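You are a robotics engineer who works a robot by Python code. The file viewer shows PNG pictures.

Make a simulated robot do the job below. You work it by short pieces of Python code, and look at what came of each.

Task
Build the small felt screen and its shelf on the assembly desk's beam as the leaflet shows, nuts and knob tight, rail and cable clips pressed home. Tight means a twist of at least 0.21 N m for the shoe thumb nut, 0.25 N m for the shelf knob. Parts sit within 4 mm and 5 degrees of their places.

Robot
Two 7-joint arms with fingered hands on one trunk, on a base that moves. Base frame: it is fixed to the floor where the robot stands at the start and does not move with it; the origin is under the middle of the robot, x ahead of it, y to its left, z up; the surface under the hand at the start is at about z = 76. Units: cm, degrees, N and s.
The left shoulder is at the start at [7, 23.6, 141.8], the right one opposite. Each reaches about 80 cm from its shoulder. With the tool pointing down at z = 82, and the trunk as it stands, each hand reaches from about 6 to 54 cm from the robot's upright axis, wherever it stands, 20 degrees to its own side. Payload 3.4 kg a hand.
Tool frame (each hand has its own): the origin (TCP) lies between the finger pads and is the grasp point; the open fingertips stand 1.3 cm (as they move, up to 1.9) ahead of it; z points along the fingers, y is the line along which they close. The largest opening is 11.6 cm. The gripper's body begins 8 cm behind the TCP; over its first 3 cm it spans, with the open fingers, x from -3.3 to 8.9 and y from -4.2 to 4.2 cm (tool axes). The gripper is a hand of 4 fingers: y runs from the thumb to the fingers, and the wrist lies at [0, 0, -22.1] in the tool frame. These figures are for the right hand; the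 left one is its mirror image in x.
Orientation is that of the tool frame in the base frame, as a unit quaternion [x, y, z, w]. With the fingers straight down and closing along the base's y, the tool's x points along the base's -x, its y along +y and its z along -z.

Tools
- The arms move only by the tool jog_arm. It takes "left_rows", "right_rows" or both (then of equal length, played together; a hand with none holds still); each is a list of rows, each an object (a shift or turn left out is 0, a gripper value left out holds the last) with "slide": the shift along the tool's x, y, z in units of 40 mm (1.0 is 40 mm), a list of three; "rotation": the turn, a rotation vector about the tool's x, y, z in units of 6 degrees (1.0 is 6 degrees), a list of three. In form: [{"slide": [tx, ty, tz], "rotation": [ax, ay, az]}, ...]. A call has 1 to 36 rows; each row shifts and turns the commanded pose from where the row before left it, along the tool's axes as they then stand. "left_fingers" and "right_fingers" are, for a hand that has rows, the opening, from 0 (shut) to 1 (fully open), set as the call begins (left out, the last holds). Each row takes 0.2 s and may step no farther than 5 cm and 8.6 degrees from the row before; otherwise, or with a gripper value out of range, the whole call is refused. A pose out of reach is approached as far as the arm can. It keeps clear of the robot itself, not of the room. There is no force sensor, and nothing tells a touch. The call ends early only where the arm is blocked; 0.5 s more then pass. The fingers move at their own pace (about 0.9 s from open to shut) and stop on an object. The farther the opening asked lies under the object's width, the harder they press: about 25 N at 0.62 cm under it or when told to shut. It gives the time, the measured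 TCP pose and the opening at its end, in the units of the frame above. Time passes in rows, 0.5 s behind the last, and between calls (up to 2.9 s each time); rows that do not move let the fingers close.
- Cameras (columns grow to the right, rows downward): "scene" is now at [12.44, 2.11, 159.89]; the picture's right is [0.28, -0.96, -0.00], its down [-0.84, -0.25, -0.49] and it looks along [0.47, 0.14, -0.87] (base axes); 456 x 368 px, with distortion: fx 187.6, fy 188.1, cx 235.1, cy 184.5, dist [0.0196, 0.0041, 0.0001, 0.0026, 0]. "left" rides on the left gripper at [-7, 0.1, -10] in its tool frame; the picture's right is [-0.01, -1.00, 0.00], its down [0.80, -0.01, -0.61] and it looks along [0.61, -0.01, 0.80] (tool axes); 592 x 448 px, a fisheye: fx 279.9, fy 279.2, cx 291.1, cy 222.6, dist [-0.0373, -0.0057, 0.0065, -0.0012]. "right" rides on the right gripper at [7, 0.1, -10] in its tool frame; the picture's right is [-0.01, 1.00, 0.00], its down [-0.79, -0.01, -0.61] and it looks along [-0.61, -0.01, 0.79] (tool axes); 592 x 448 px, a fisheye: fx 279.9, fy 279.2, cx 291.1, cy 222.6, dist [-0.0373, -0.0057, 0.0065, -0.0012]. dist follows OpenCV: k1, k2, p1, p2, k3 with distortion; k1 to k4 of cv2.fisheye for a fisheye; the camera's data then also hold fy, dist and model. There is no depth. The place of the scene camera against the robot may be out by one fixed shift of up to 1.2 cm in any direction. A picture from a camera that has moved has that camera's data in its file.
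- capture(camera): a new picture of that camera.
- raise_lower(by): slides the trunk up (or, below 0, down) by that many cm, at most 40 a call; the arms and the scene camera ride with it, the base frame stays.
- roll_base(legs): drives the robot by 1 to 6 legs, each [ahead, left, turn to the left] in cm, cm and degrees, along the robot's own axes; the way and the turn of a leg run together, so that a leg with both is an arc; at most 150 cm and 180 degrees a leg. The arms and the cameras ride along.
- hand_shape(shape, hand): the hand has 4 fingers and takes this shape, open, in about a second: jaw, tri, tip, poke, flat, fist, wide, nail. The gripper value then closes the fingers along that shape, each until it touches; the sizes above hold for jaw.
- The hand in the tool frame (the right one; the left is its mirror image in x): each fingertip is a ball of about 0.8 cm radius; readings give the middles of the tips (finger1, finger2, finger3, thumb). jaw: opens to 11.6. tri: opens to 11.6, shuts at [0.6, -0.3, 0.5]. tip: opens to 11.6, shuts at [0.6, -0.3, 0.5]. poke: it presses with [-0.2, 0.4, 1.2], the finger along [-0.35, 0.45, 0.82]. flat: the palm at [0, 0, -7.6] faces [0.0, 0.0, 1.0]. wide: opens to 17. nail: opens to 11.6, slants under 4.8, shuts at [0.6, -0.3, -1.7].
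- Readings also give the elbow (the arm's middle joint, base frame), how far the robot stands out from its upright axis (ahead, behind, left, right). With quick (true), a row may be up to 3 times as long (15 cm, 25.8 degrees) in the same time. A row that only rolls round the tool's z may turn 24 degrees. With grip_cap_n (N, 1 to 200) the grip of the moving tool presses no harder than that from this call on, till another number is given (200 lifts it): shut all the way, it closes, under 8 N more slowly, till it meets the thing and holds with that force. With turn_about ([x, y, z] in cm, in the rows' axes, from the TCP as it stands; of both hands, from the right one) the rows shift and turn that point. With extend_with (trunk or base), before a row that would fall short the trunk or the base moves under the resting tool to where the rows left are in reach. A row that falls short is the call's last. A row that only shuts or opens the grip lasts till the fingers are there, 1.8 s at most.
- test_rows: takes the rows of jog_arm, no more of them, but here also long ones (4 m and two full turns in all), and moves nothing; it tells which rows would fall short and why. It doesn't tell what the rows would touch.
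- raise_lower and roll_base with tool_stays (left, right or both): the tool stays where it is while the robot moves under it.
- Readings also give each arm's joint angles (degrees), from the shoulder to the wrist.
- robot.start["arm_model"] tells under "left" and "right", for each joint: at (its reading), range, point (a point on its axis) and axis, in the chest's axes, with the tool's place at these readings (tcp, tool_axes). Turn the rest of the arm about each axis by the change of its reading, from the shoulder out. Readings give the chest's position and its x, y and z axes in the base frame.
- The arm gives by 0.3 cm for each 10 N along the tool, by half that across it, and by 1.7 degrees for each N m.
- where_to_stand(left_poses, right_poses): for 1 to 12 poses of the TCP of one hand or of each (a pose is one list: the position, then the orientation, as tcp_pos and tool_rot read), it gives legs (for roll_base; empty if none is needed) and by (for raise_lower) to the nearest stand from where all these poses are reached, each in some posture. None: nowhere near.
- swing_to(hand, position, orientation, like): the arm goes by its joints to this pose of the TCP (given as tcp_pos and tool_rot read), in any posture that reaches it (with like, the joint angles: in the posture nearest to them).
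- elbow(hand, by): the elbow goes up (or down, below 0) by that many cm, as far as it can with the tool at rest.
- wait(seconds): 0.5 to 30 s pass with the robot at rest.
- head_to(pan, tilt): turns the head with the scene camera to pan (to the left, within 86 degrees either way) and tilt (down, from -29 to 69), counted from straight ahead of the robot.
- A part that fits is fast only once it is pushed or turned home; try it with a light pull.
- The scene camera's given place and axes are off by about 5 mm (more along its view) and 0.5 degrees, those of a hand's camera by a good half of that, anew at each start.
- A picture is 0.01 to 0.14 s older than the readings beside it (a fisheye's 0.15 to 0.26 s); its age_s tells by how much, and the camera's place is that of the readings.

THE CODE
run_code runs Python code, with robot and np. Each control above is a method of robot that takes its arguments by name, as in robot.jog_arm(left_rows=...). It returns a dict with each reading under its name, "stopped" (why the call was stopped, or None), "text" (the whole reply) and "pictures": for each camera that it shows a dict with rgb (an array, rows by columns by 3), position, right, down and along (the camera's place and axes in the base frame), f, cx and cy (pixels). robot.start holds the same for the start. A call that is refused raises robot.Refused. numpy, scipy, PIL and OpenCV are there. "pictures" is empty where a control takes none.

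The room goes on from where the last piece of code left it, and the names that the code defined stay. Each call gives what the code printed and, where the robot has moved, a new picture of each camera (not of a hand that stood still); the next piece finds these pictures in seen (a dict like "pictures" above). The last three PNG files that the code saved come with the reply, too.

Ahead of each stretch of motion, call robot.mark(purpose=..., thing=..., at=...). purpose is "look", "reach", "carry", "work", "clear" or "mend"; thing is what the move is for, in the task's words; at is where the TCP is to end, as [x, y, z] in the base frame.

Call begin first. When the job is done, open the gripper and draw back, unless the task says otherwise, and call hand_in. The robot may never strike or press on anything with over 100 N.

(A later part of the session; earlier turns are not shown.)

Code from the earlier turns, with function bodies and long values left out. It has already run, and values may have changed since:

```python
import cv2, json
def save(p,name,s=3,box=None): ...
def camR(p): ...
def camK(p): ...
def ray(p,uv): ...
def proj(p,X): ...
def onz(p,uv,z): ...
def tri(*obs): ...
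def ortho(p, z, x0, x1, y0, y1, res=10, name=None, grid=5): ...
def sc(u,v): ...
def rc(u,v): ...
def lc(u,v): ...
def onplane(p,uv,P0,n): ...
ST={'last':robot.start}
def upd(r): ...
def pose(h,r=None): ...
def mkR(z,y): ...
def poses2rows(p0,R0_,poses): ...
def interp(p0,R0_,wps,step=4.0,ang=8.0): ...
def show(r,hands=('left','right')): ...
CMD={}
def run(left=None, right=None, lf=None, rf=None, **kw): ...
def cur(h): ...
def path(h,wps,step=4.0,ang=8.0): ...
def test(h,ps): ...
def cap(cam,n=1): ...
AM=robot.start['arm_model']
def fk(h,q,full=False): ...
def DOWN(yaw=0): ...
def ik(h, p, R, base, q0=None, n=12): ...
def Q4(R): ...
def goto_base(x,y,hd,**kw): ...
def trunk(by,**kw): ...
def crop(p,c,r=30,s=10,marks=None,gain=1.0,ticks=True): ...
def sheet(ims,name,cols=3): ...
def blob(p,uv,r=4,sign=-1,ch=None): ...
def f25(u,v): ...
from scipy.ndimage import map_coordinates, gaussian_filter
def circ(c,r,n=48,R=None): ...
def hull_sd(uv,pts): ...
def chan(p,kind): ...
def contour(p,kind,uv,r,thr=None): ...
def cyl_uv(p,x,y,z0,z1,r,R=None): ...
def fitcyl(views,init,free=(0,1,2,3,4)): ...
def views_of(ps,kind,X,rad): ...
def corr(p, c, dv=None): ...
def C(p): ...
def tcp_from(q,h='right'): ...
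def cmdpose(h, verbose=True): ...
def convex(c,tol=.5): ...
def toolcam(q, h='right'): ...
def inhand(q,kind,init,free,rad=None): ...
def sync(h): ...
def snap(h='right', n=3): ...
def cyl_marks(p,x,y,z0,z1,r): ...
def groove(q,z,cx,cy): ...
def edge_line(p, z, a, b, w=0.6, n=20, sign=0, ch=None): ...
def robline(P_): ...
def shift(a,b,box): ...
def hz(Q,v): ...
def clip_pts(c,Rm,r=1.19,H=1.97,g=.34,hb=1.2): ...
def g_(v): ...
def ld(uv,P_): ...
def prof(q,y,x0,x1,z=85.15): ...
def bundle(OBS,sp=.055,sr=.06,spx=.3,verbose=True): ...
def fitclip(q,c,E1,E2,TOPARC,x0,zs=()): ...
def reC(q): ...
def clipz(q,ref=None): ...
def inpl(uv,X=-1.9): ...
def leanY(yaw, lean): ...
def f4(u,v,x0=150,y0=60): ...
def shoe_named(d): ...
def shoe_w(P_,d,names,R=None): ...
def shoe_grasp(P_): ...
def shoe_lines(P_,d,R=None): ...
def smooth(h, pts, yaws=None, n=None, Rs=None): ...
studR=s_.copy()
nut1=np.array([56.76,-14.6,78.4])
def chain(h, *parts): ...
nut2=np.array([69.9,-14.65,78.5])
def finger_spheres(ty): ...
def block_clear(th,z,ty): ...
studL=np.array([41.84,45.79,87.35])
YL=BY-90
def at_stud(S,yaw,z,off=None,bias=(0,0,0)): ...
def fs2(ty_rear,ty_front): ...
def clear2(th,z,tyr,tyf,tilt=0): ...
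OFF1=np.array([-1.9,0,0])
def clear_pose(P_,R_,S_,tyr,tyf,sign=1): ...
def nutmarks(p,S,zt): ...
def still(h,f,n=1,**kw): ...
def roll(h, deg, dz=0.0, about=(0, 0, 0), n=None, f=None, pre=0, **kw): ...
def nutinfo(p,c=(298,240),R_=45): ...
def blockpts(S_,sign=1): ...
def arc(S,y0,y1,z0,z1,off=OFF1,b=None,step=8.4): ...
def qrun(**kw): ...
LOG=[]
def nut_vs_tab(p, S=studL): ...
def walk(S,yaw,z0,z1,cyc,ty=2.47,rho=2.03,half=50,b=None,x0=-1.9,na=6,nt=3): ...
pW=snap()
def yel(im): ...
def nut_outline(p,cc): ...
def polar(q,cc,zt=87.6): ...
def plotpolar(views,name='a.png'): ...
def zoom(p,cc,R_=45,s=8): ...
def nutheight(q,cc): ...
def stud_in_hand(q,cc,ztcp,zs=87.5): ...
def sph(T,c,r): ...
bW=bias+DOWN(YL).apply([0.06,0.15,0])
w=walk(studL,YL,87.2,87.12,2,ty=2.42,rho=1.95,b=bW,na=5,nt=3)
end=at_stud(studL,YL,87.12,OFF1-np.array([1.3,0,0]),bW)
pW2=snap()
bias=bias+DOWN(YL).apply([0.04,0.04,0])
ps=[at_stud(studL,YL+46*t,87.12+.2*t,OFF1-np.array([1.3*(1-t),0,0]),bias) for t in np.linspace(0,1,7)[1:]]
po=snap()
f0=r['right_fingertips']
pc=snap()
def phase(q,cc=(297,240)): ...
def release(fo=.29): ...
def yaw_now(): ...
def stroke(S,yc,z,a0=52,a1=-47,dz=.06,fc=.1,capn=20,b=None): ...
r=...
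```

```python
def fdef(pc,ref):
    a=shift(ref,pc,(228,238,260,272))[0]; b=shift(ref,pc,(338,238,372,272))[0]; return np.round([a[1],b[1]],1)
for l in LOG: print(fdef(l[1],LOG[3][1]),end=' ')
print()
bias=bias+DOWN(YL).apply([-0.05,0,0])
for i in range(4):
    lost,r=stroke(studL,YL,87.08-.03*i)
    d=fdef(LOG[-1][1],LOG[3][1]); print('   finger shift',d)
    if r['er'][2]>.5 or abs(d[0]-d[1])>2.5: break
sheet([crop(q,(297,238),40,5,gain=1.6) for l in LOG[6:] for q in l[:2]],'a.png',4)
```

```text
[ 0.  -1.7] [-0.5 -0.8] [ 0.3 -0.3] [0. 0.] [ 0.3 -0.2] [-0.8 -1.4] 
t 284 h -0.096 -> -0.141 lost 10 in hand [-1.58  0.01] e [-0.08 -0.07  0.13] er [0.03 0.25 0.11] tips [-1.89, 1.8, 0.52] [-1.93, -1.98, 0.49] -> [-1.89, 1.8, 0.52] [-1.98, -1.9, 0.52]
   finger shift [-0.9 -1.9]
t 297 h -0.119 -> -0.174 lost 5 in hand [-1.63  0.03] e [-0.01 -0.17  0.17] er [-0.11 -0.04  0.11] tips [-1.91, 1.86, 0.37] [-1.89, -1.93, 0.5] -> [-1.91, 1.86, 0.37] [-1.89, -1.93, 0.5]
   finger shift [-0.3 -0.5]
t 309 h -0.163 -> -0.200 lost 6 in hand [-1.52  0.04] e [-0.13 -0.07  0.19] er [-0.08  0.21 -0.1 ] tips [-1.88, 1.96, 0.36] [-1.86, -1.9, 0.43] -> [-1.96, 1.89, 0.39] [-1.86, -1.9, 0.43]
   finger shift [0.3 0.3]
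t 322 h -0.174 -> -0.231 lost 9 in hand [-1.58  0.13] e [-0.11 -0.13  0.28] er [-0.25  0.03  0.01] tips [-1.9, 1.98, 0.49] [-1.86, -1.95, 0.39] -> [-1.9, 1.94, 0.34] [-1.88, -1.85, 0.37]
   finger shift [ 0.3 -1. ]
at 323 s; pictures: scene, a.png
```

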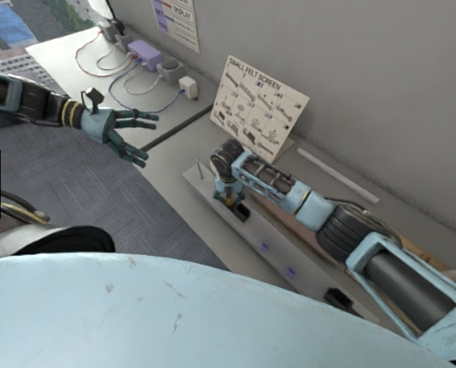

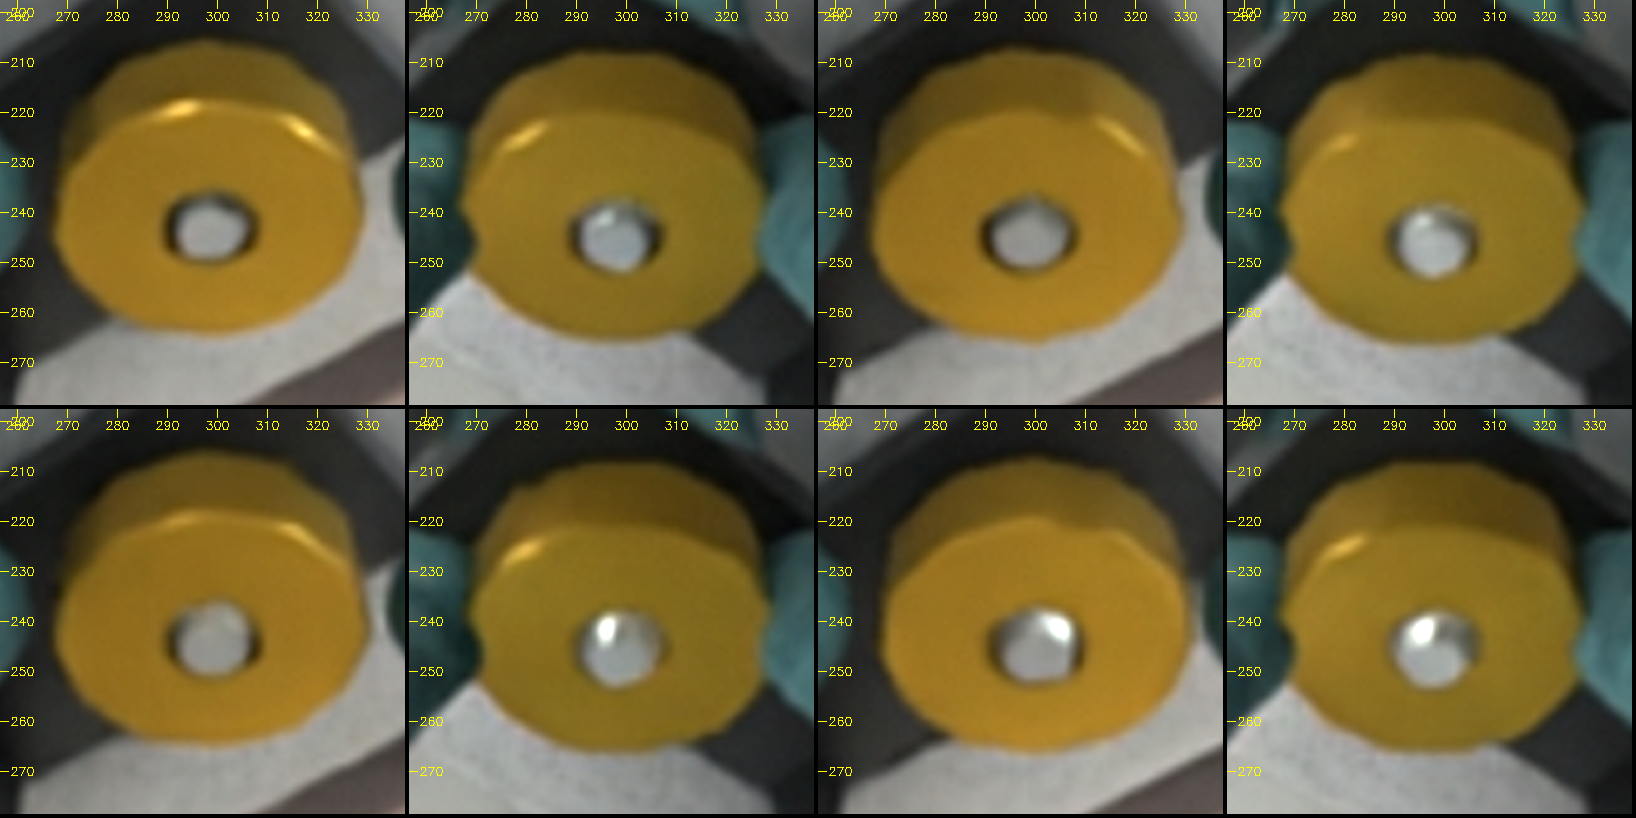

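```python
print(cur('right')[0],pose('right')[0],cmdpose('right'))
for l in LOG: print(l[0]['tcp'],l[1]['tcp'],tcp_from(l[0]['raw'])[0], l[2]['chest position'])
q=LOG[-1][0]
sheet([crop(q,(297,225),80,7,nutmarks(q,studL,87.28)+[(proj(q,blockpts(studL)),(255,0,255))],gain=2)],'a.png',1)
```

```text
[43.27 47.   86.93] [43.16 46.87 87.21] [43.26 46.9  87.07]
[40.54 47.15 87.38] [43.3  46.99 87.33] [40.54 47.15 87.38] [12.93, 19.18, 128.99]
[40.5  47.13 87.34] [43.27 47.   87.37] [40.5  47.13 87.34] [12.92, 19.09, 128.7]
[40.4  46.91 87.34] [43.26 46.94 87.29] [40.4  46.91 87.34] [12.89, 19.12, 128.76]
[40.4  46.8  87.47] [43.24 46.96 87.27] [40.4  46.8  87.47] [12.96, 19.16, 128.82]
[40.39 46.91 87.31] [43.23 46.94 87.21] [40.39 46.91 87.31] [12.93, 19.19, 128.88]
[40.43 46.9  87.27] [43.26 46.91 87.18] [40.43 46.9  87.27] [12.99, 19.12, 128.91]
[40.45 46.95 87.35] [43.25 46.96 87.08] [40.45 46.95 87.35] [12.9, 19.04, 128.83]
[40.38 46.79 87.26] [43.3  46.9  87.22] [40.38 46.79 87.26] [12.97, 19.03, 128.87]
[40.41 46.81 87.29] [43.23 46.97 87.05] [40.41 46.81 87.29] [12.79, 19.19, 128.96]
[40.38 46.9  87.07] [43.21 46.93 87.18] [40.38 46.9  87.07] [12.95, 19.15, 128.89]
at 325 s; pictures: scene, a.png
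```

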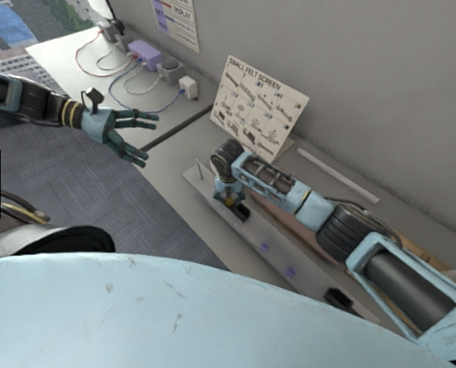

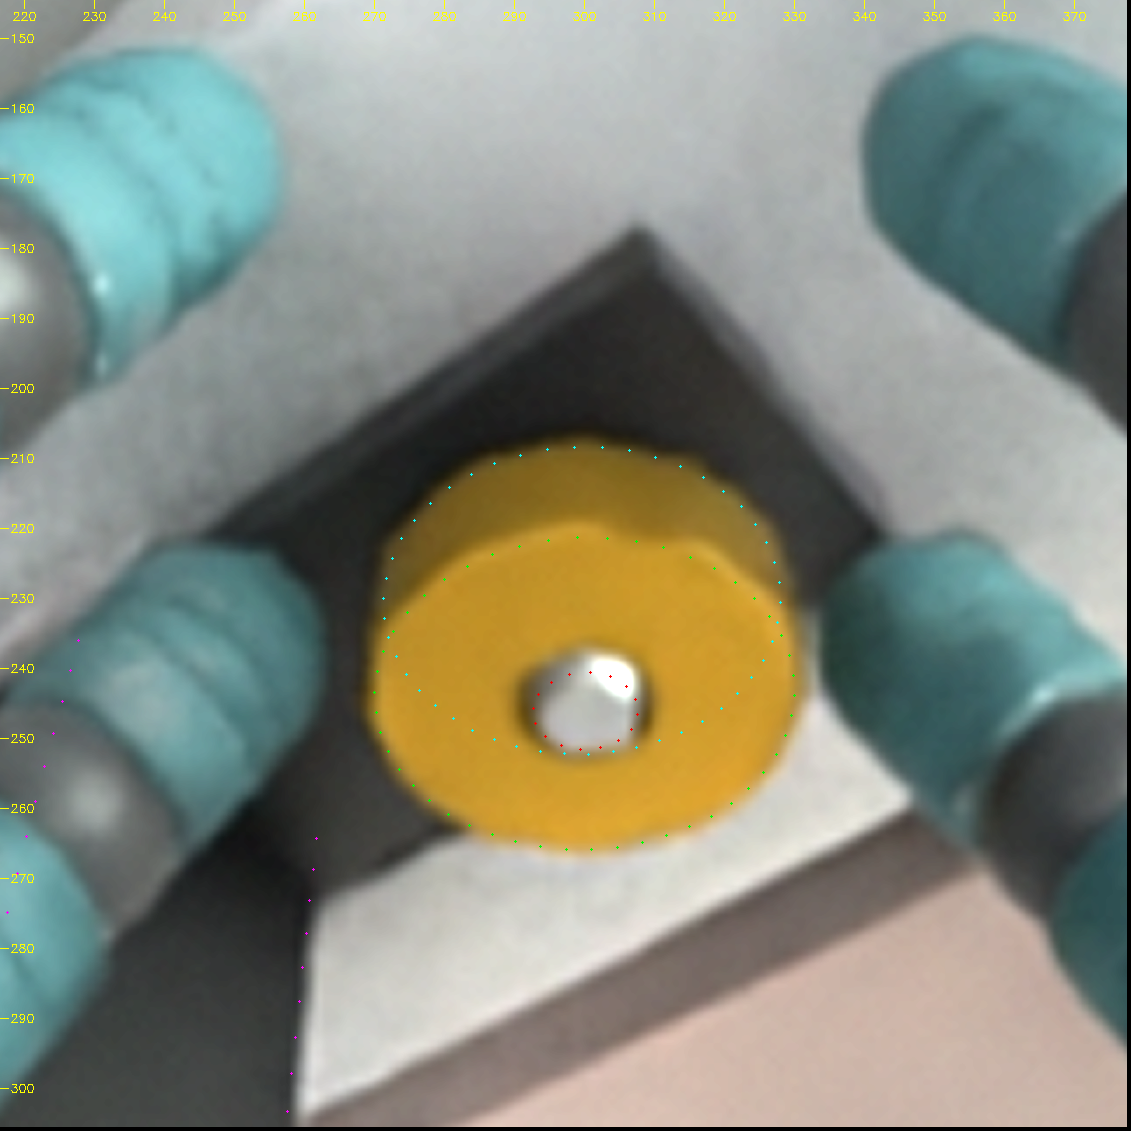

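```python
def nuth(q,cc=(297,240)):
    # height of the wheel against the far edge of the stud's top
    c=nut_outline(q,cc); n=nutinfo(q,cc); u=n['stud'][0]; t=np.arange(0,14,.05); g=(q['rgb'][...,0].astype(float)-q['rgb'][...,2])
    v=np.mean([map_coordinates(g,[n['stud'][1]+t,0*t+u+k],order=3) for k in(-1,0,1)],0); e=n['stud'][1]+t[np.argmax(v>.5*v[-1])]
    return (e-cv2.moments(c.astype(np.float32))['m01']/cv2.moments(c.astype(np.float32))['m00'])/13.5
print([round(nuth(l[0]),2) for l in LOG]); print([round(nuth(l[1]),2) for l in LOG])
def stroke(S,yc,z,a0=52,a1=-47,dz=.04,fc=.1,capn=20,b=None):
    release()
    y0=yc+(yaw_now()-yc+180)%360-180
    r=qrun(right=arc(S,y0,yc+a0,cur('right')[0][2],z,OFF1,b)); po=snap(n=2)
    r=still('right',fc,grip_cap_n=capn); f0=r['right_fingertips']
    r=qrun(right=arc(S,yc+a0,yc+a1,z,z-dz,OFF1,b)); f1=r['right_fingertips']; pc=snap(n=2)
    lost=(phase(pc)-phase(po)-(a1-a0)+15)%30-15; d=fdef(pc,LOG[3][1])
    print('t %.0f h %.2f -> %.2f lost %.0f'%(r['time_s'],nuth(po),nuth(pc),lost),'at',nutinfo(po)['out'].round(1),'e',r['e'],'er',r['er'],'fs',d,'tips',f1[1],f1[2])
    LOG.append((po,pc,r)); return r['er'][2]>.55 or abs(d[0]-d[1])>2.5
for i in range(6):
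    if stroke(studL,YL,86.95-.015*i): break
sheet([crop(q,(297,238),40,5,gain=1.6) for l in LOG[10:] for q in l[:2]],'a.png',4)
```

```text
[np.float64(0.96), np.float64(0.98), np.float64(1.02), np.float64(1.04), np.float64(1.01), np.float64(1.03), np.float64(1.05), np.float64(1.09), np.float64(1.09), np.float64(1.11)]
[np.float64(1.0), np.float64(0.98), np.float64(1.03), np.float64(1.03), np.float64(1.05), np.float64(1.06), np.float64(1.1), np.float64(1.12), np.float64(1.16), np.float64(1.18)]
t 339 h 1.15 -> 1.21 lost 7 at [297.2 236.3] e [-0.2   0.07  0.14] er [-0.19  0.17  0.11] fs [ 0.7 -0.2] tips [-1.88, 1.86, 0.4] [-1.86, -2.03, 0.43]
t 351 h 1.17 -> 1.23 lost 6 at [298.  236.2] e [-0.07 -0.1   0.14] er [-0.32 -0.12  0.01] fs [0.6 0. ] tips [-1.91, 1.91, 0.36] [-1.92, -1.86, 0.4]
t 364 h 1.23 -> 1.27 lost 11 at [298.3 235. ] e [-0.08 -0.16  0.16] er [-0.17 -0.19  0.11] fs [-0.7 -1.5] tips [-1.86, 1.9, 0.53] [-1.92, -1.99, 0.53]
t 376 h 1.23 -> 1.31 lost 10 at [299.2 235.1] e [ 0.03 -0.09  0.39] er [0.07 0.15 0.26] fs [ 0.2 -0.1] tips [-1.96, 1.83, 0.39] [-1.9, -1.87, 0.37]
t 389 h 1.28 -> 1.32 lost -2 at [300.5 235.2] e [-0.15 -0.08  0.22] er [0.13 0.29 0.48] fs [-0.1  0.2] tips [-1.94, 1.88, 0.44] [-1.92, -1.85, 0.41]
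t 402 h 1.30 -> 1.28 lost -10 at [298.9 233.9] e [-0.73 -0.65  0.27] er [-0.63  0.38  0.88] fs [ 0.1 -1.1] tips [-1.9, 1.83, 0.42] [-1.99, -1.78, 0.38]
at 401 s; pictures: scene, right, a.png
```

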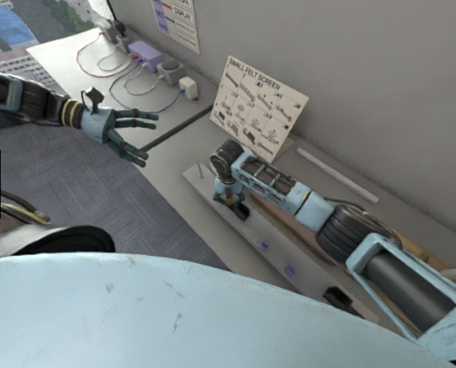

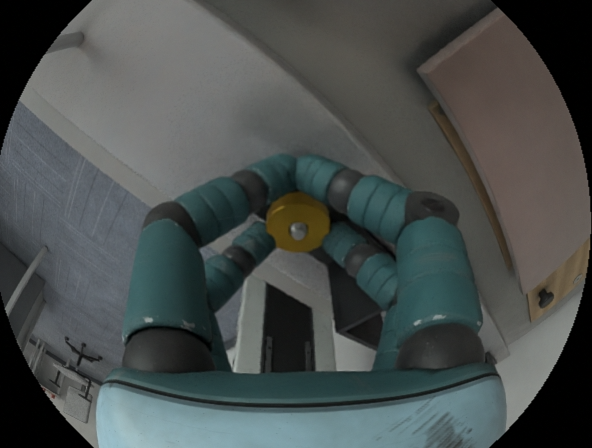

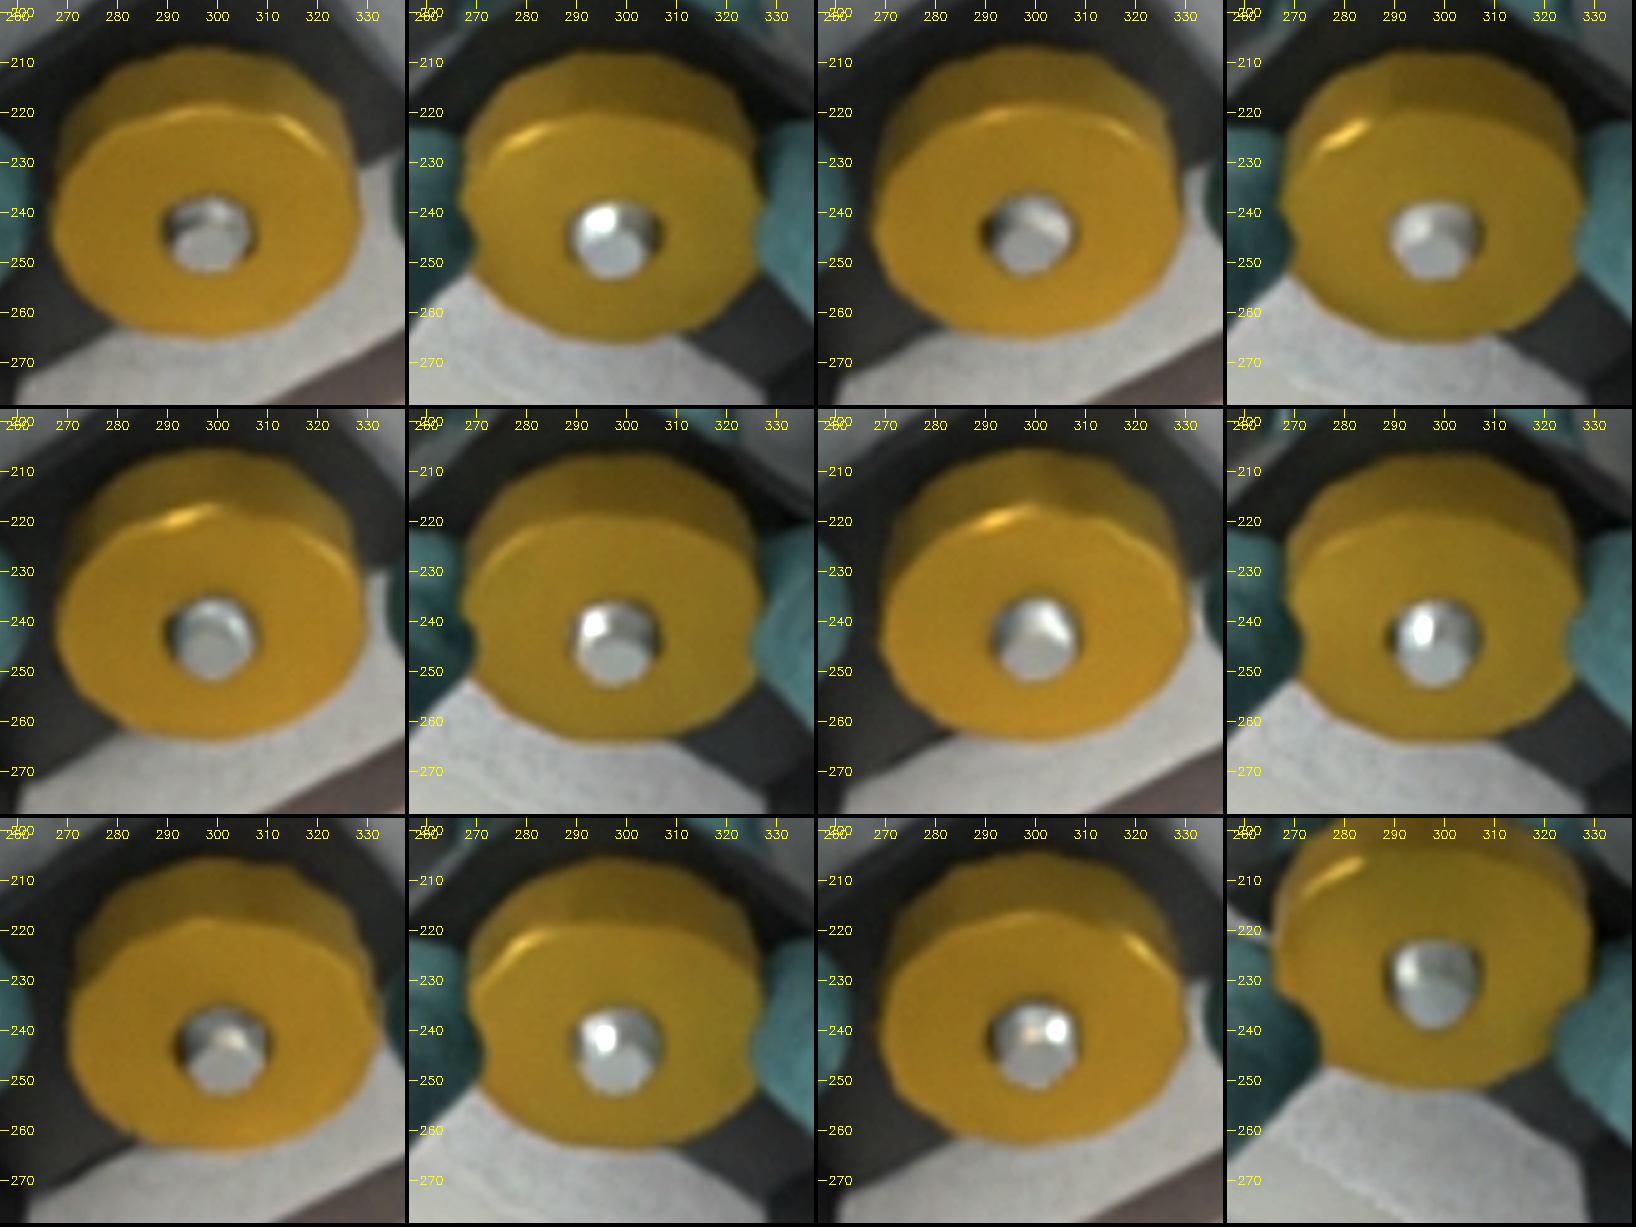

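```python
robot.mark(purpose='clear',thing='shoe thumb nut',at=[43,46.5,94])
P0,R0=cur('right')
r=run(right=[(P0+np.array([-.35,-.3,.05]),R0),(P0+np.array([-.65,-.55,.1]),R0)]+[(P0+np.array([-.65,-.55,.1]),R0)]*3,rf=.31)
print(r['right_fingertips'])
q=snap(); print(nuth(q,(297,225)),phase(q,(297,225)),phase(LOG[-1][0]),phase(LOG[-2][0]),phase(LOG[-3][0]),phase(LOG[-4][0]))
sheet([crop(q,(297,225),80,6,gain=1.8)],'a.png',1)
```

```text
right at [42.65 46.22 87.17] err [ 0.03 -0.23  0.24] roterr [-0.21 -0.08  0.11] w 3.56 q [47.3, -9.3, -75.9, 67.7, 43.3, -90.6, 146.1]
[[1.87, 2.53, 0.46], [-1.95, 2.69, 0.44], [-1.9, -2.73, 0.5], [1.89, -2.6, 0.56]]
1.2747940821010726 2.835142061747641 19.167155285007986 26.773066244799878 22.77886421090637 20.340580060807454
at 403 s; pictures: scene, right, a.png
```

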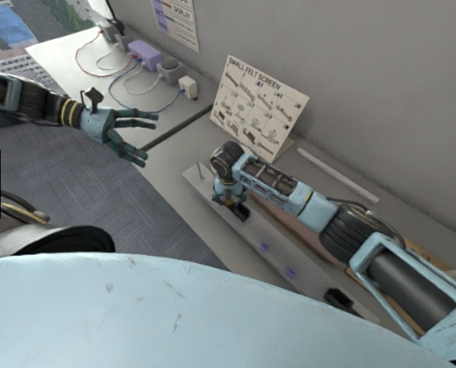

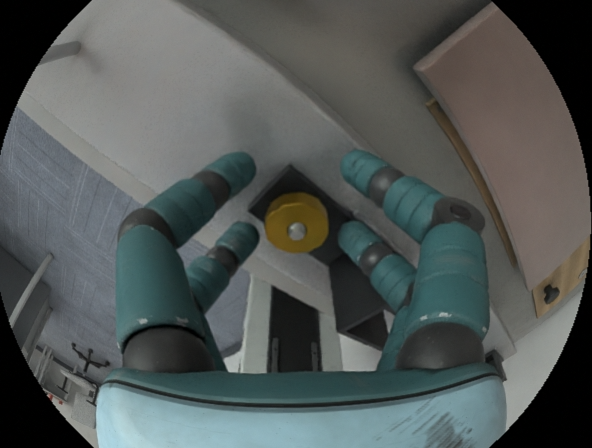

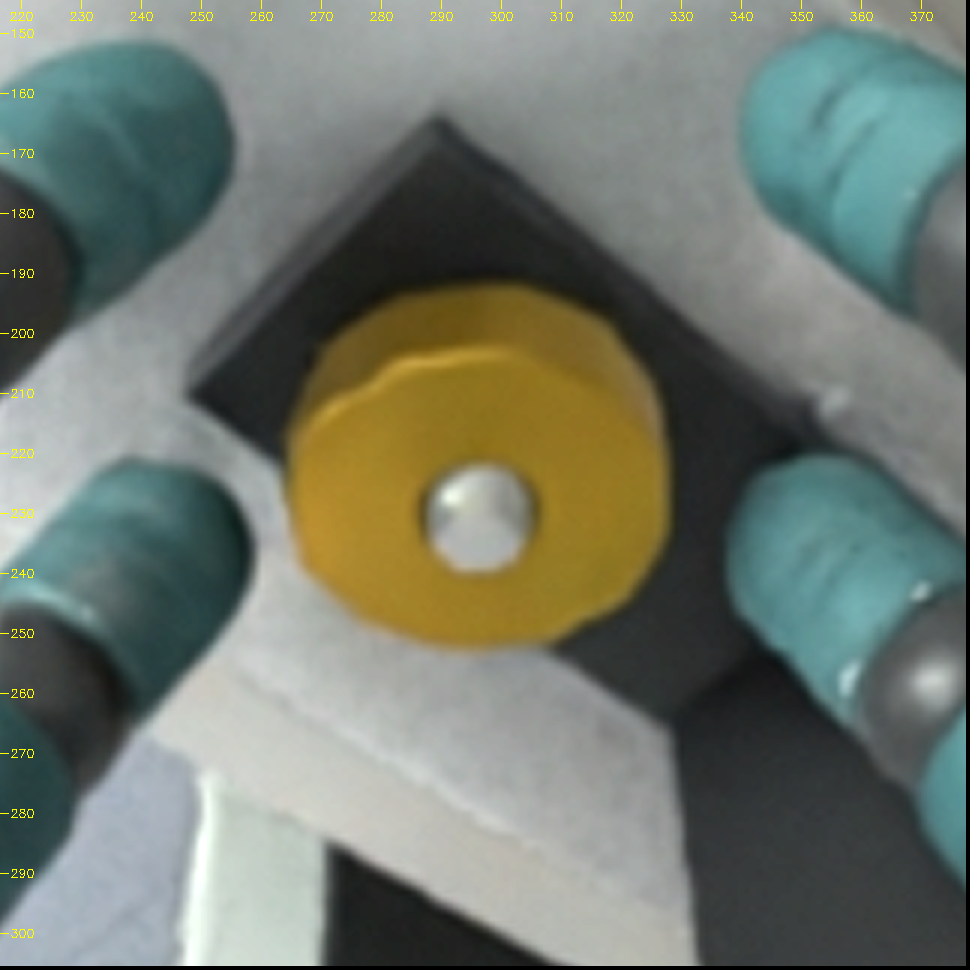

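```python
print(nut1,nut2)
OFF2=np.array([1.9,0,0]); qn=np.array(ST['last']['right_joint angles'])
lo,hi=np.array(AM['right']['range']).T
def marg(q): return np.minimum(q-lo,hi-q).min()
for st in [(12.64,18.94,25.6,128.85),(14,10,15,128.85),(12,10,15,128.85),(10,8,10,128.85),(12,10,15,135),(10,12,15,135),(14,14,15,133),(14,16,10,133)]:
    out=[]
    for nm,(P_,R_) in [('s+',at_stud(studR,YL+50,87.3,OFF2)),('s-',at_stud(studR,YL-50,87.3,OFF2)),('nut',(np.array([56.8,-12.7,78.5]),DOWN(-92))),('tube',(np.array([73.95,-21.5,84]),DOWN(-90)))]:
        e,q,el=ik('right',P_,R_,st,q0=np.array([20,10,-30,100,20,-90,40.]),n=2); out.append('%s e%.1f m%.0f %s'%(nm,e,marg(q),np.round(q).astype(int).tolist()))
    print(st); print('   '+'\n   '.join(out))
```

```text
[ 56.76 -14.6   78.4 ] [ 69.9  -14.65  78.5 ]
(12.64, 18.94, 25.6, 128.85)
   s+ e0.9 m2 [6, 100, -70, 142, 38, -47, 44]
   s- e2.3 m2 [56, 99, -123, 142, -147, 50, -39]
   nut e0.0 m33 [-33, 37, 19, 99, 43, -77, 18]
   tube e0.0 m33 [16, 48, 9, 49, 41, -82, -10]
(14, 10, 15, 128.85)
   s+ e0.0 m5 [-9, 54, -40, 139, 31, -91, 26]
   s- e0.1 m2 [3, 62, -58, 142, -149, 86, -42]
   nut e0.0 m33 [-8, 39, -14, 101, 36, -82, 35]
   tube e0.0 m27 [29, 31, -4, 57, 29, -88, 2]
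(12, 10, 15, 128.85)
   s+ e0.0 m8 [-6, 53, -38, 136, 34, -92, 24]
   s- e0.0 m4 [-23, 41, -27, 140, 22, -98, 114]
   nut e0.0 m29 [-5, 33, -9, 96, 31, -86, 28]
   tube e0.0 m30 [36, 30, -7, 47, 29, -85, -1]
(10, 8, 10, 128.85)
   s+ e0.0 m16 [8, 44, -47, 128, 35, -97, 20]
   s- e0.0 m12 [-9, 33, -35, 132, 21, -103, 110]
   nut e0.0 m27 [7, 25, -16, 87, 26, -88, 26]
   tube e0.2 m9 [60, 18, -14, 11, 23, -72, -6]
(12, 10, 15, 135)
   s+ e0.0 m19 [-7, 50, -44, 125, 28, -83, 21]
   s- e0.0 m15 [-23, 39, -31, 129, 17, -87, 112]
   nut e0.0 m41 [-1, 32, -18, 83, 32, -74, 28]
   tube e0.0 m9 [51, 24, -12, 11, 27, -65, -9]
(10, 12, 15, 135)
   s+ e0.0 m20 [-6, 54, -41, 124, 33, -80, 19]
   s- e0.0 m17 [-24, 40, -25, 127, 21, -86, 108]
   nut e0.0 m42 [2, 33, -16, 78, 34, -73, 24]
   tube e1.8 m9 [51, 26, -8, 11, 25, -64, -11]
(14, 14, 15, 133)
   s+ e0.0 m11 [-15, 62, -38, 133, 31, -77, 24]
   s- e0.0 m7 [-32, 53, -26, 137, 22, -81, 118]
   nut e0.0 m39 [-10, 35, -8, 91, 33, -76, 24]
   tube e0.0 m38 [34, 32, -5, 40, 30, -77, -7]
(14, 16, 10, 133)
   s+ e0.0 m13 [-13, 60, -38, 131, 33, -79, 17]
   s- e0.0 m9 [-28, 52, -26, 135, 25, -82, 111]
   nut e0.0 m38 [-4, 34, -12, 87, 33, -77, 20]
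   tube e0.1 m9 [53, 25, -9, 11, 24, -67, -15]
at 403 s; pictures: none, as the robot has not moved
```

```python
for st in [(12.64,18.94,25.6,134),(12.64,18.94,25.6,137),(12.64,18.94,25.6,140),(11,14,15,132)]:
    out=[]
    for nm,(P_,R_) in [('s+',at_stud(studR,YL+50,87.3,OFF2)),('s-',at_stud(studR,YL-50,87.3,OFF2)),('hov',at_stud(studR,YL,94,OFF2)),('nut',(np.array([56.8,-16.5,78.5]),DOWN(-92))),('tube',(np.array([73.95,-21.5,84]),DOWN(-90)))]:
        e,q,el=ik('right',P_,R_,st,q0=np.array([-10,50,-30,120,20,-85,60.]),n=2); out.append('%s e%.1f m%.0f %s el %s'%(nm,e,marg(q),np.round(q).astype(int).tolist(),el.round(0)))
    print(st); print('   '+'\n   '.join(out))
```

```text
(12.64, 18.94, 25.6, 134)
   s+ e0.0 m10 [-13, 91, -55, 134, 30, -48, 47] el [ 42. -24. 132.]
   s- e0.0 m7 [3, 90, -76, 137, 22, -49, 153] el [ 41. -24. 131.]
   hov e2.7 m2 [20, 102, -84, 142, 40, -45, 89] el [ 40. -24. 137.]
   nut e0.0 m45 [-21, 74, -29, 84, 73, -39, 31] el [ 39. -23. 125.]
   tube e0.0 m27 [27, 49, -15, 29, 56, -68, -13] el [ 47. -13. 119.]
(12.64, 18.94, 25.6, 137)
   s+ e0.0 m16 [-30, 82, -38, 128, 29, -49, 42] el [ 40. -24. 131.]
   s- e0.0 m7 [-59, 65, -9, 131, 23, -56, 128] el [ 32. -25. 128.]
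   hov e0.4 m2 [26, 98, -94, 142, 31, -48, 96] el [ 40. -25. 138.]
   nut e0.0 m47 [-19, 65, -27, 77, 69, -42, 26] el [ 38. -22. 124.]
   tube e0.7 m9 [37, 40, 17, 11, 21, -62, -24] el [ 50. -10. 123.]
(12.64, 18.94, 25.6, 140)
   s+ e0.0 m22 [-23, 77, -46, 122, 27, -48, 39] el [ 39. -24. 132.]
   s- e0.0 m15 [-51, 62, -18, 124, 22, -54, 127] el [ 31. -25. 129.]
   hov e0.0 m7 [-22, 94, -49, 137, 26, -46, 102] el [ 42. -24. 139.]
   nut e0.0 m51 [-15, 56, -25, 68, 65, -43, 20] el [ 37. -20. 124.]
   tube e2.1 m9 [34, 39, 18, 11, 21, -58, -24] el [ 49.  -9. 124.]
(11, 14, 15, 132)
   s+ e0.0 m13 [-5, 64, -42, 131, 38, -77, 24] el [ 31. -30. 118.]
   s- e0.0 m9 [-34, 38, -15, 135, 21, -90, 102] el [ 18. -25. 112.]
   hov e1.1 m2 [-15, 66, -25, 142, 45, -87, 73] el [ 29. -31. 120.]
   nut e0.0 m45 [-3, 48, -18, 85, 47, -70, 25] el [ 30. -26. 113.]
   tube e0.3 m9 [53, 28, -6, 11, 23, -68, -14] el [ 47. -14. 120.]
at 403 s; pictures: none, as the robot has not moved
```

```python
robot.mark(purpose='clear',thing='shoe thumb nut',at=[42.65,46.2,99.2])
Rk=cur('right')[1]
r=trunk(12); CMD['right']=(pose('right')[0],Rk); sync('right'); print(cur('right')[0])
H1=snap(); save(H1,'a.png',2)
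hov=(np.array([56.76-1.9,-14.6,84.0]),DOWN(0))
y0=yaw_now(); print(y0)
ps=smooth('right',[[46,25,100],[52,0,95],[54.5,-12,88],hov[0]],n=22,Rs=lambda t:DOWN(y0*(1-t)))
t=test('right',ps); print(t[:600])
```

```text
t 404.6 stopped None
left [32.96, 66.4, 120.92] [0.349, 0.797, -0.195, 0.453] w 11.57 q [-16.3, 129.1, -34.0, 105.9, -155.1, -62.8, -47.3] elbow [5.37, 66.14, 155.48]
right [42.59, 46.31, 99.07] [0.937, 0.35, -0.001, 0.002] w 3.53 q [47.3, -9.3, -75.8, 67.8, 43.3, -90.8, 146.1] elbow [44.35, 15.83, 123.43]
base [12.64, 18.95, 25.6] chest [13.0, 19.22, 140.64]
[42.64 46.29 99.2 ]
-139.15
22 every row is in reach
every row is in reach
right fingertips at the last pose, as now bent (base frame): [[53.1, -12.0, 83.5], [56.9, -12.0, 83.5], [56.9, -17.2, 83.5], [53.1, -17.2, 83.5]]
at 405 s; pictures: scene, right, left, a.png
```

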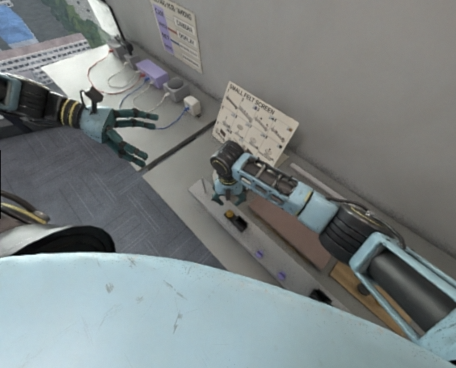

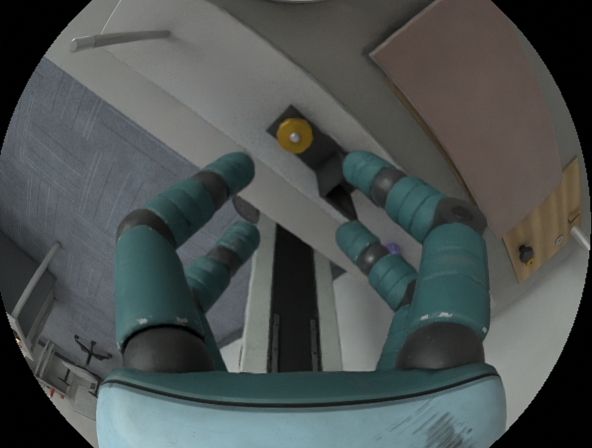

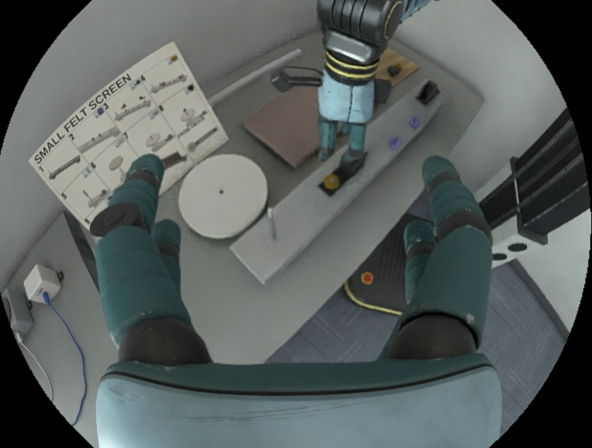

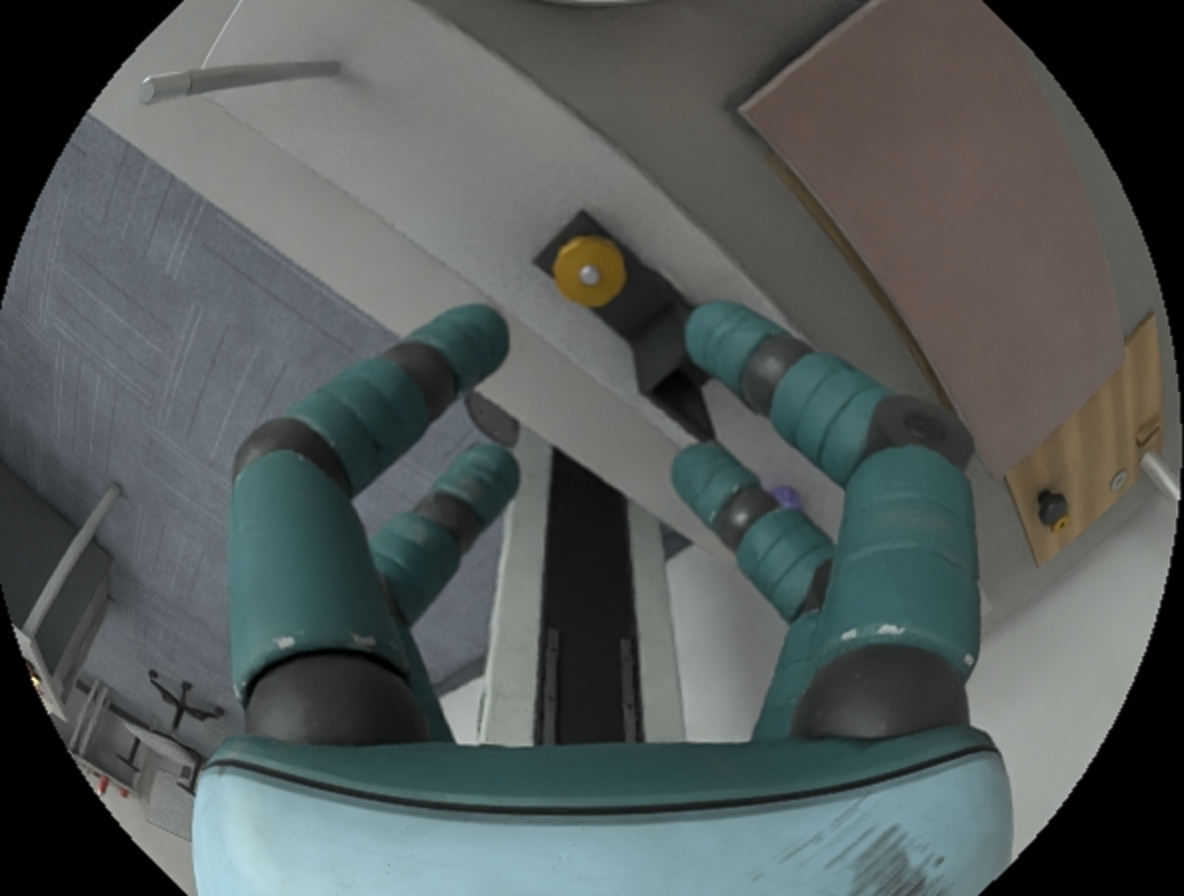

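```python
H1L=cap('left',3)
robot.mark(purpose='reach',thing='shoe thumb nut',at=[54.86,-14.6,78.5])
r=run(right=ps)
H2=snap(); print(r['right_elbow'])
N1=np.array([56.76,-14.6])
sheet([crop(H2,proj(H2,[*N1,78]),45,7,nutmarks(H2,N1,78.5)[:2],gain=1.4)],'a.png',1)
```

```text
right at [ 55.04 -14.53  84.01] err [0.18 0.07 0.01] roterr [0.   0.   0.11] w 3.53 q [33.5, 78.8, -99.8, 87.1, 74.2, -24.9, -44.9]
[44.53, -21.3, 134.0]
at 410 s; pictures: scene, right, a.png
```

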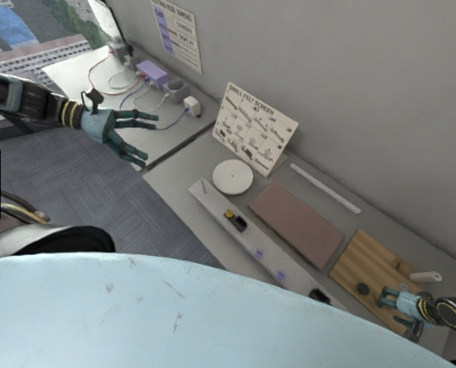

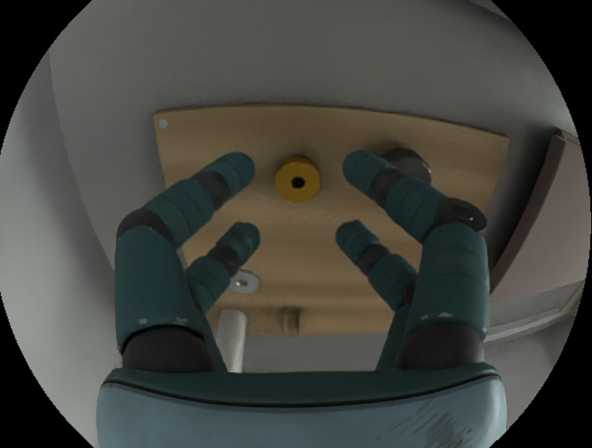

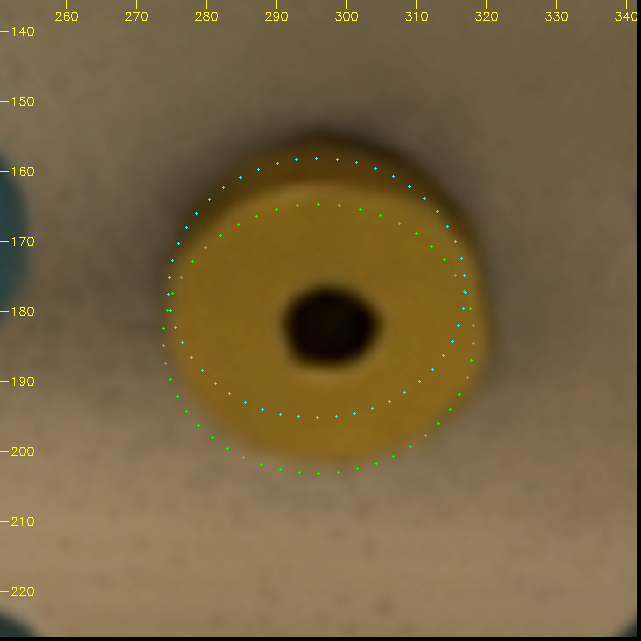

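```python
N1=onz(H2,blob(H2,(298,182),8),78.47)[:2]; print(N1,H2['tcp'],cur('right')[0])
b1=H2['tcp']-cur('right')[0]; b1[2]=0
tg=at_stud(N1,0,78.55,OFF1,b1)
r=run(right=path('right',[(tg[0]+[0,0,1.5],tg[1],2.2),(tg[0],tg[1],.8)]))
H3=snap(); T=toolcam(H3['raw']); X=onz(T,blob(H3,(298,243),11),78.47-H3['tcp'][2]); print('nut in hand',-X[0],X[1],H3['tcp'])
sheet([crop(H3,(298,235),70,6,nutmarks(H3,N1,78.47)[:2],gain=1.6)],'a.png',1)
```

```text
[ 56.6  -14.49] [ 54.94 -14.58  84.01] [ 54.86 -14.6   84.  ]
right at [ 54.88 -14.35  78.52] err [ 0.26  0.17 -0.03] roterr [0.11 0.11 0.23] w 3.53 q [29.2, 67.7, -100.1, 72.9, 80.8, -20.1, -50.6]
nut in hand -1.8943970946265845 -0.17481855040896832 [ 54.88 -14.38  78.59]
at 412 s; pictures: scene, right, a.png
```

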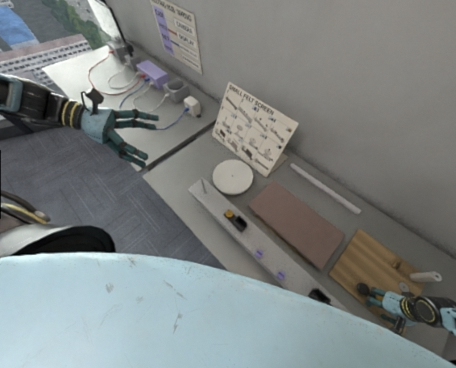

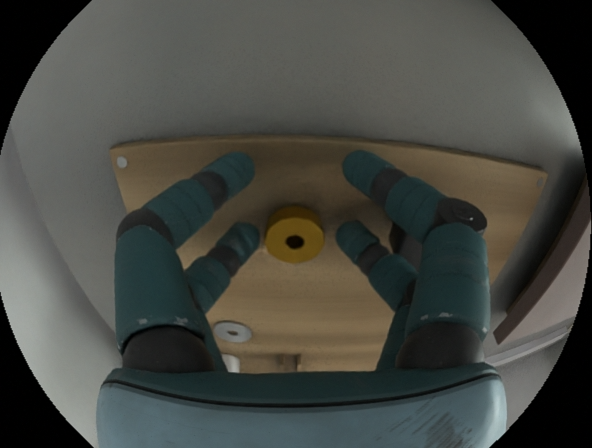

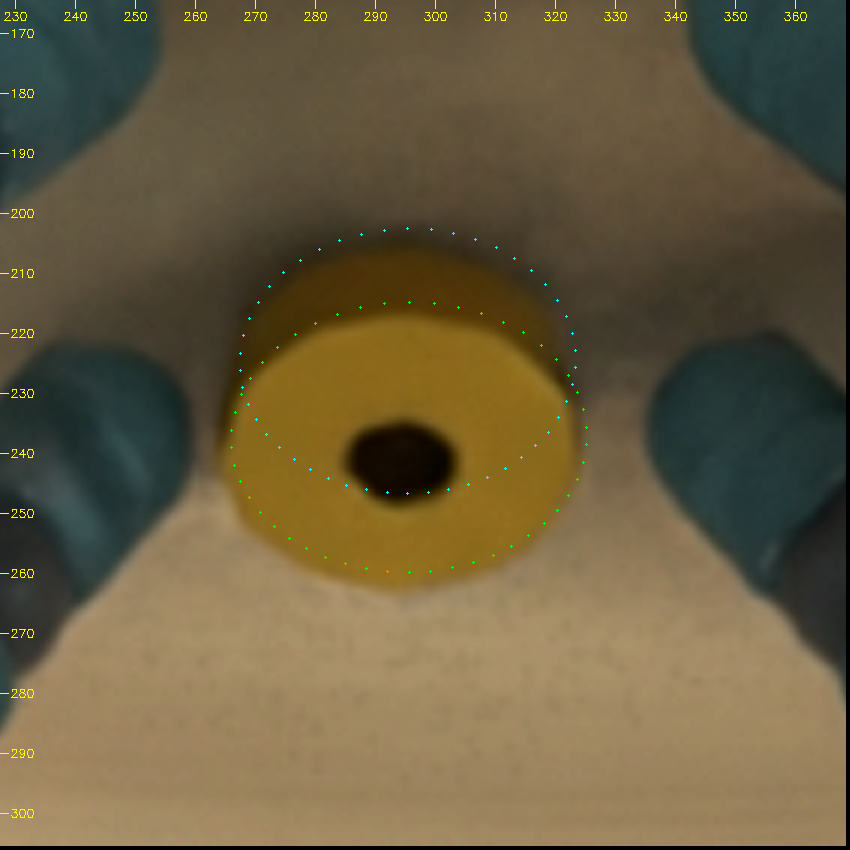

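```python
r=still('right',.12,grip_cap_n=10); print(r['right_fingertips'])
H4=snap(n=2)
robot.mark(purpose='carry',thing='shoe thumb nut',at=[40.1,-3.4,88.5])
P0,R0=cur('right')
r=run(right=path('right',[(P0+[0,0,2.4],R0,.8)])); print(r['right_fingertips'])
H5=snap()
sheet([crop(q,(298,235),50,6,gain=1.6) for q in (H4,H5)],'a.png',2)
```

```text
[[1.94, 0.56, 0.02], [-1.96, 1.92, 0.34], [-1.97, -2.01, 0.42], [1.86, -1.2, 0.08]]
right at [ 54.77 -14.4   80.84] err [ 0.15  0.12 -0.11] roterr [0.   0.   0.23] w 2.29 q [30.6, 72.8, -99.5, 79.9, 75.8, -22.2, -46.1]
[[1.94, 0.56, 0.02], [-1.96, 1.92, 0.34], [-1.97, -2.01, 0.42], [1.86, -1.2, 0.08]]
at 418 s; pictures: scene, right, a.png
```

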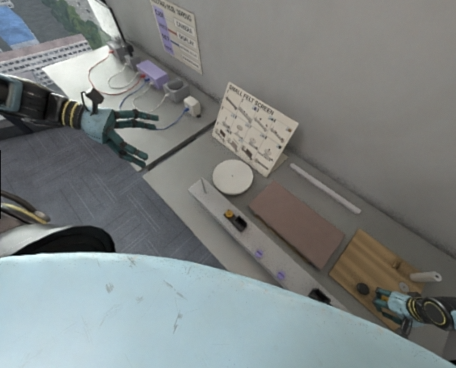

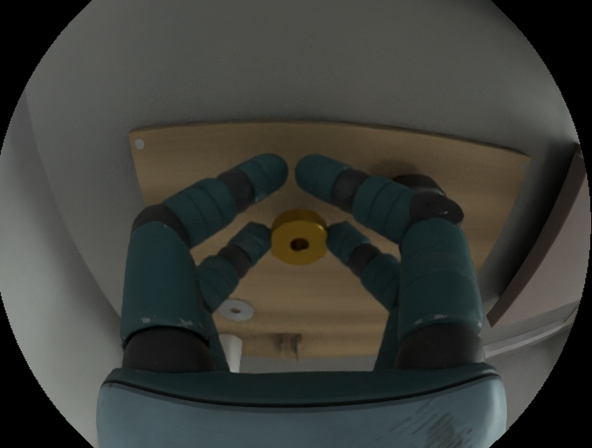

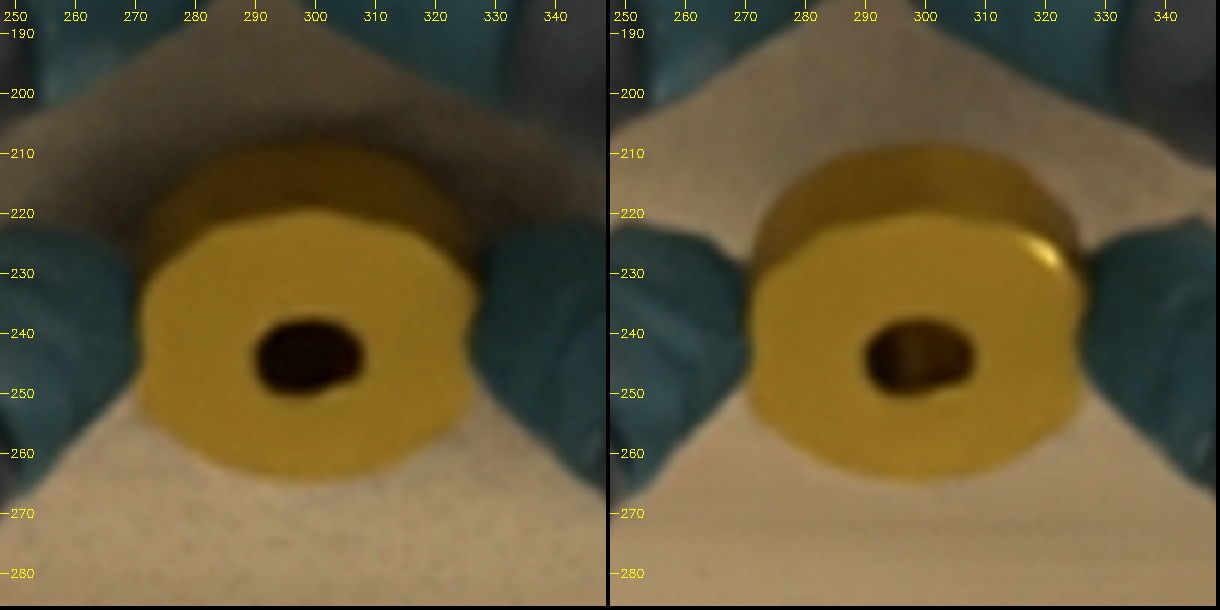

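```python
T=toolcam(H5['raw']); X=onz(T,blob(H5,(299,244),11),-0.1); NH=np.array([-X[0],X[1],0]); print('nut in hand',NH)
YR=YL+180
hov=at_stud(studR,YR+44,91.5,NH)
ps=smooth('right',[[53,-13,87],[47.5,-8.5,92],hov[0]+[.5,-.4,.5],hov[0]],n=18,Rs=lambda t:DOWN((YR+44)*t))
t=test('right',ps+[at_stud(studR,YR+52,87.5,NH)]+arc(studR,YR+52,YR-47,87.5,87.0,NH))
if 'every row' in t:
    r=run(right=ps); print(r['right_fingertips'],r['right_elbow'])
    H6=snap()
    sheet([crop(H6,(298,215),60,8,[(proj(H6,circ([*studR[:2],87.4],.33,16)),(255,0,0))],gain=1.8)],'a.png',1)
else: print(t)
```

```text
nut in hand [-2.05  0.02  0.  ]
31 every row is in reach
right at [41.71 -2.95 91.56] err [0.22 0.09 0.06] roterr [-0.   -0.   -0.01] w 2.33 q [27.5, 86.1, -98.8, 129.1, 26.3, -45.9, -124.3]
[[1.94, 0.56, 0.02], [-1.96, 1.92, 0.34], [-1.97, -2.01, 0.42], [1.86, -1.2, 0.08]] [42.95, -23.03, 136.53]
at 424 s; pictures: scene, right, a.png
```

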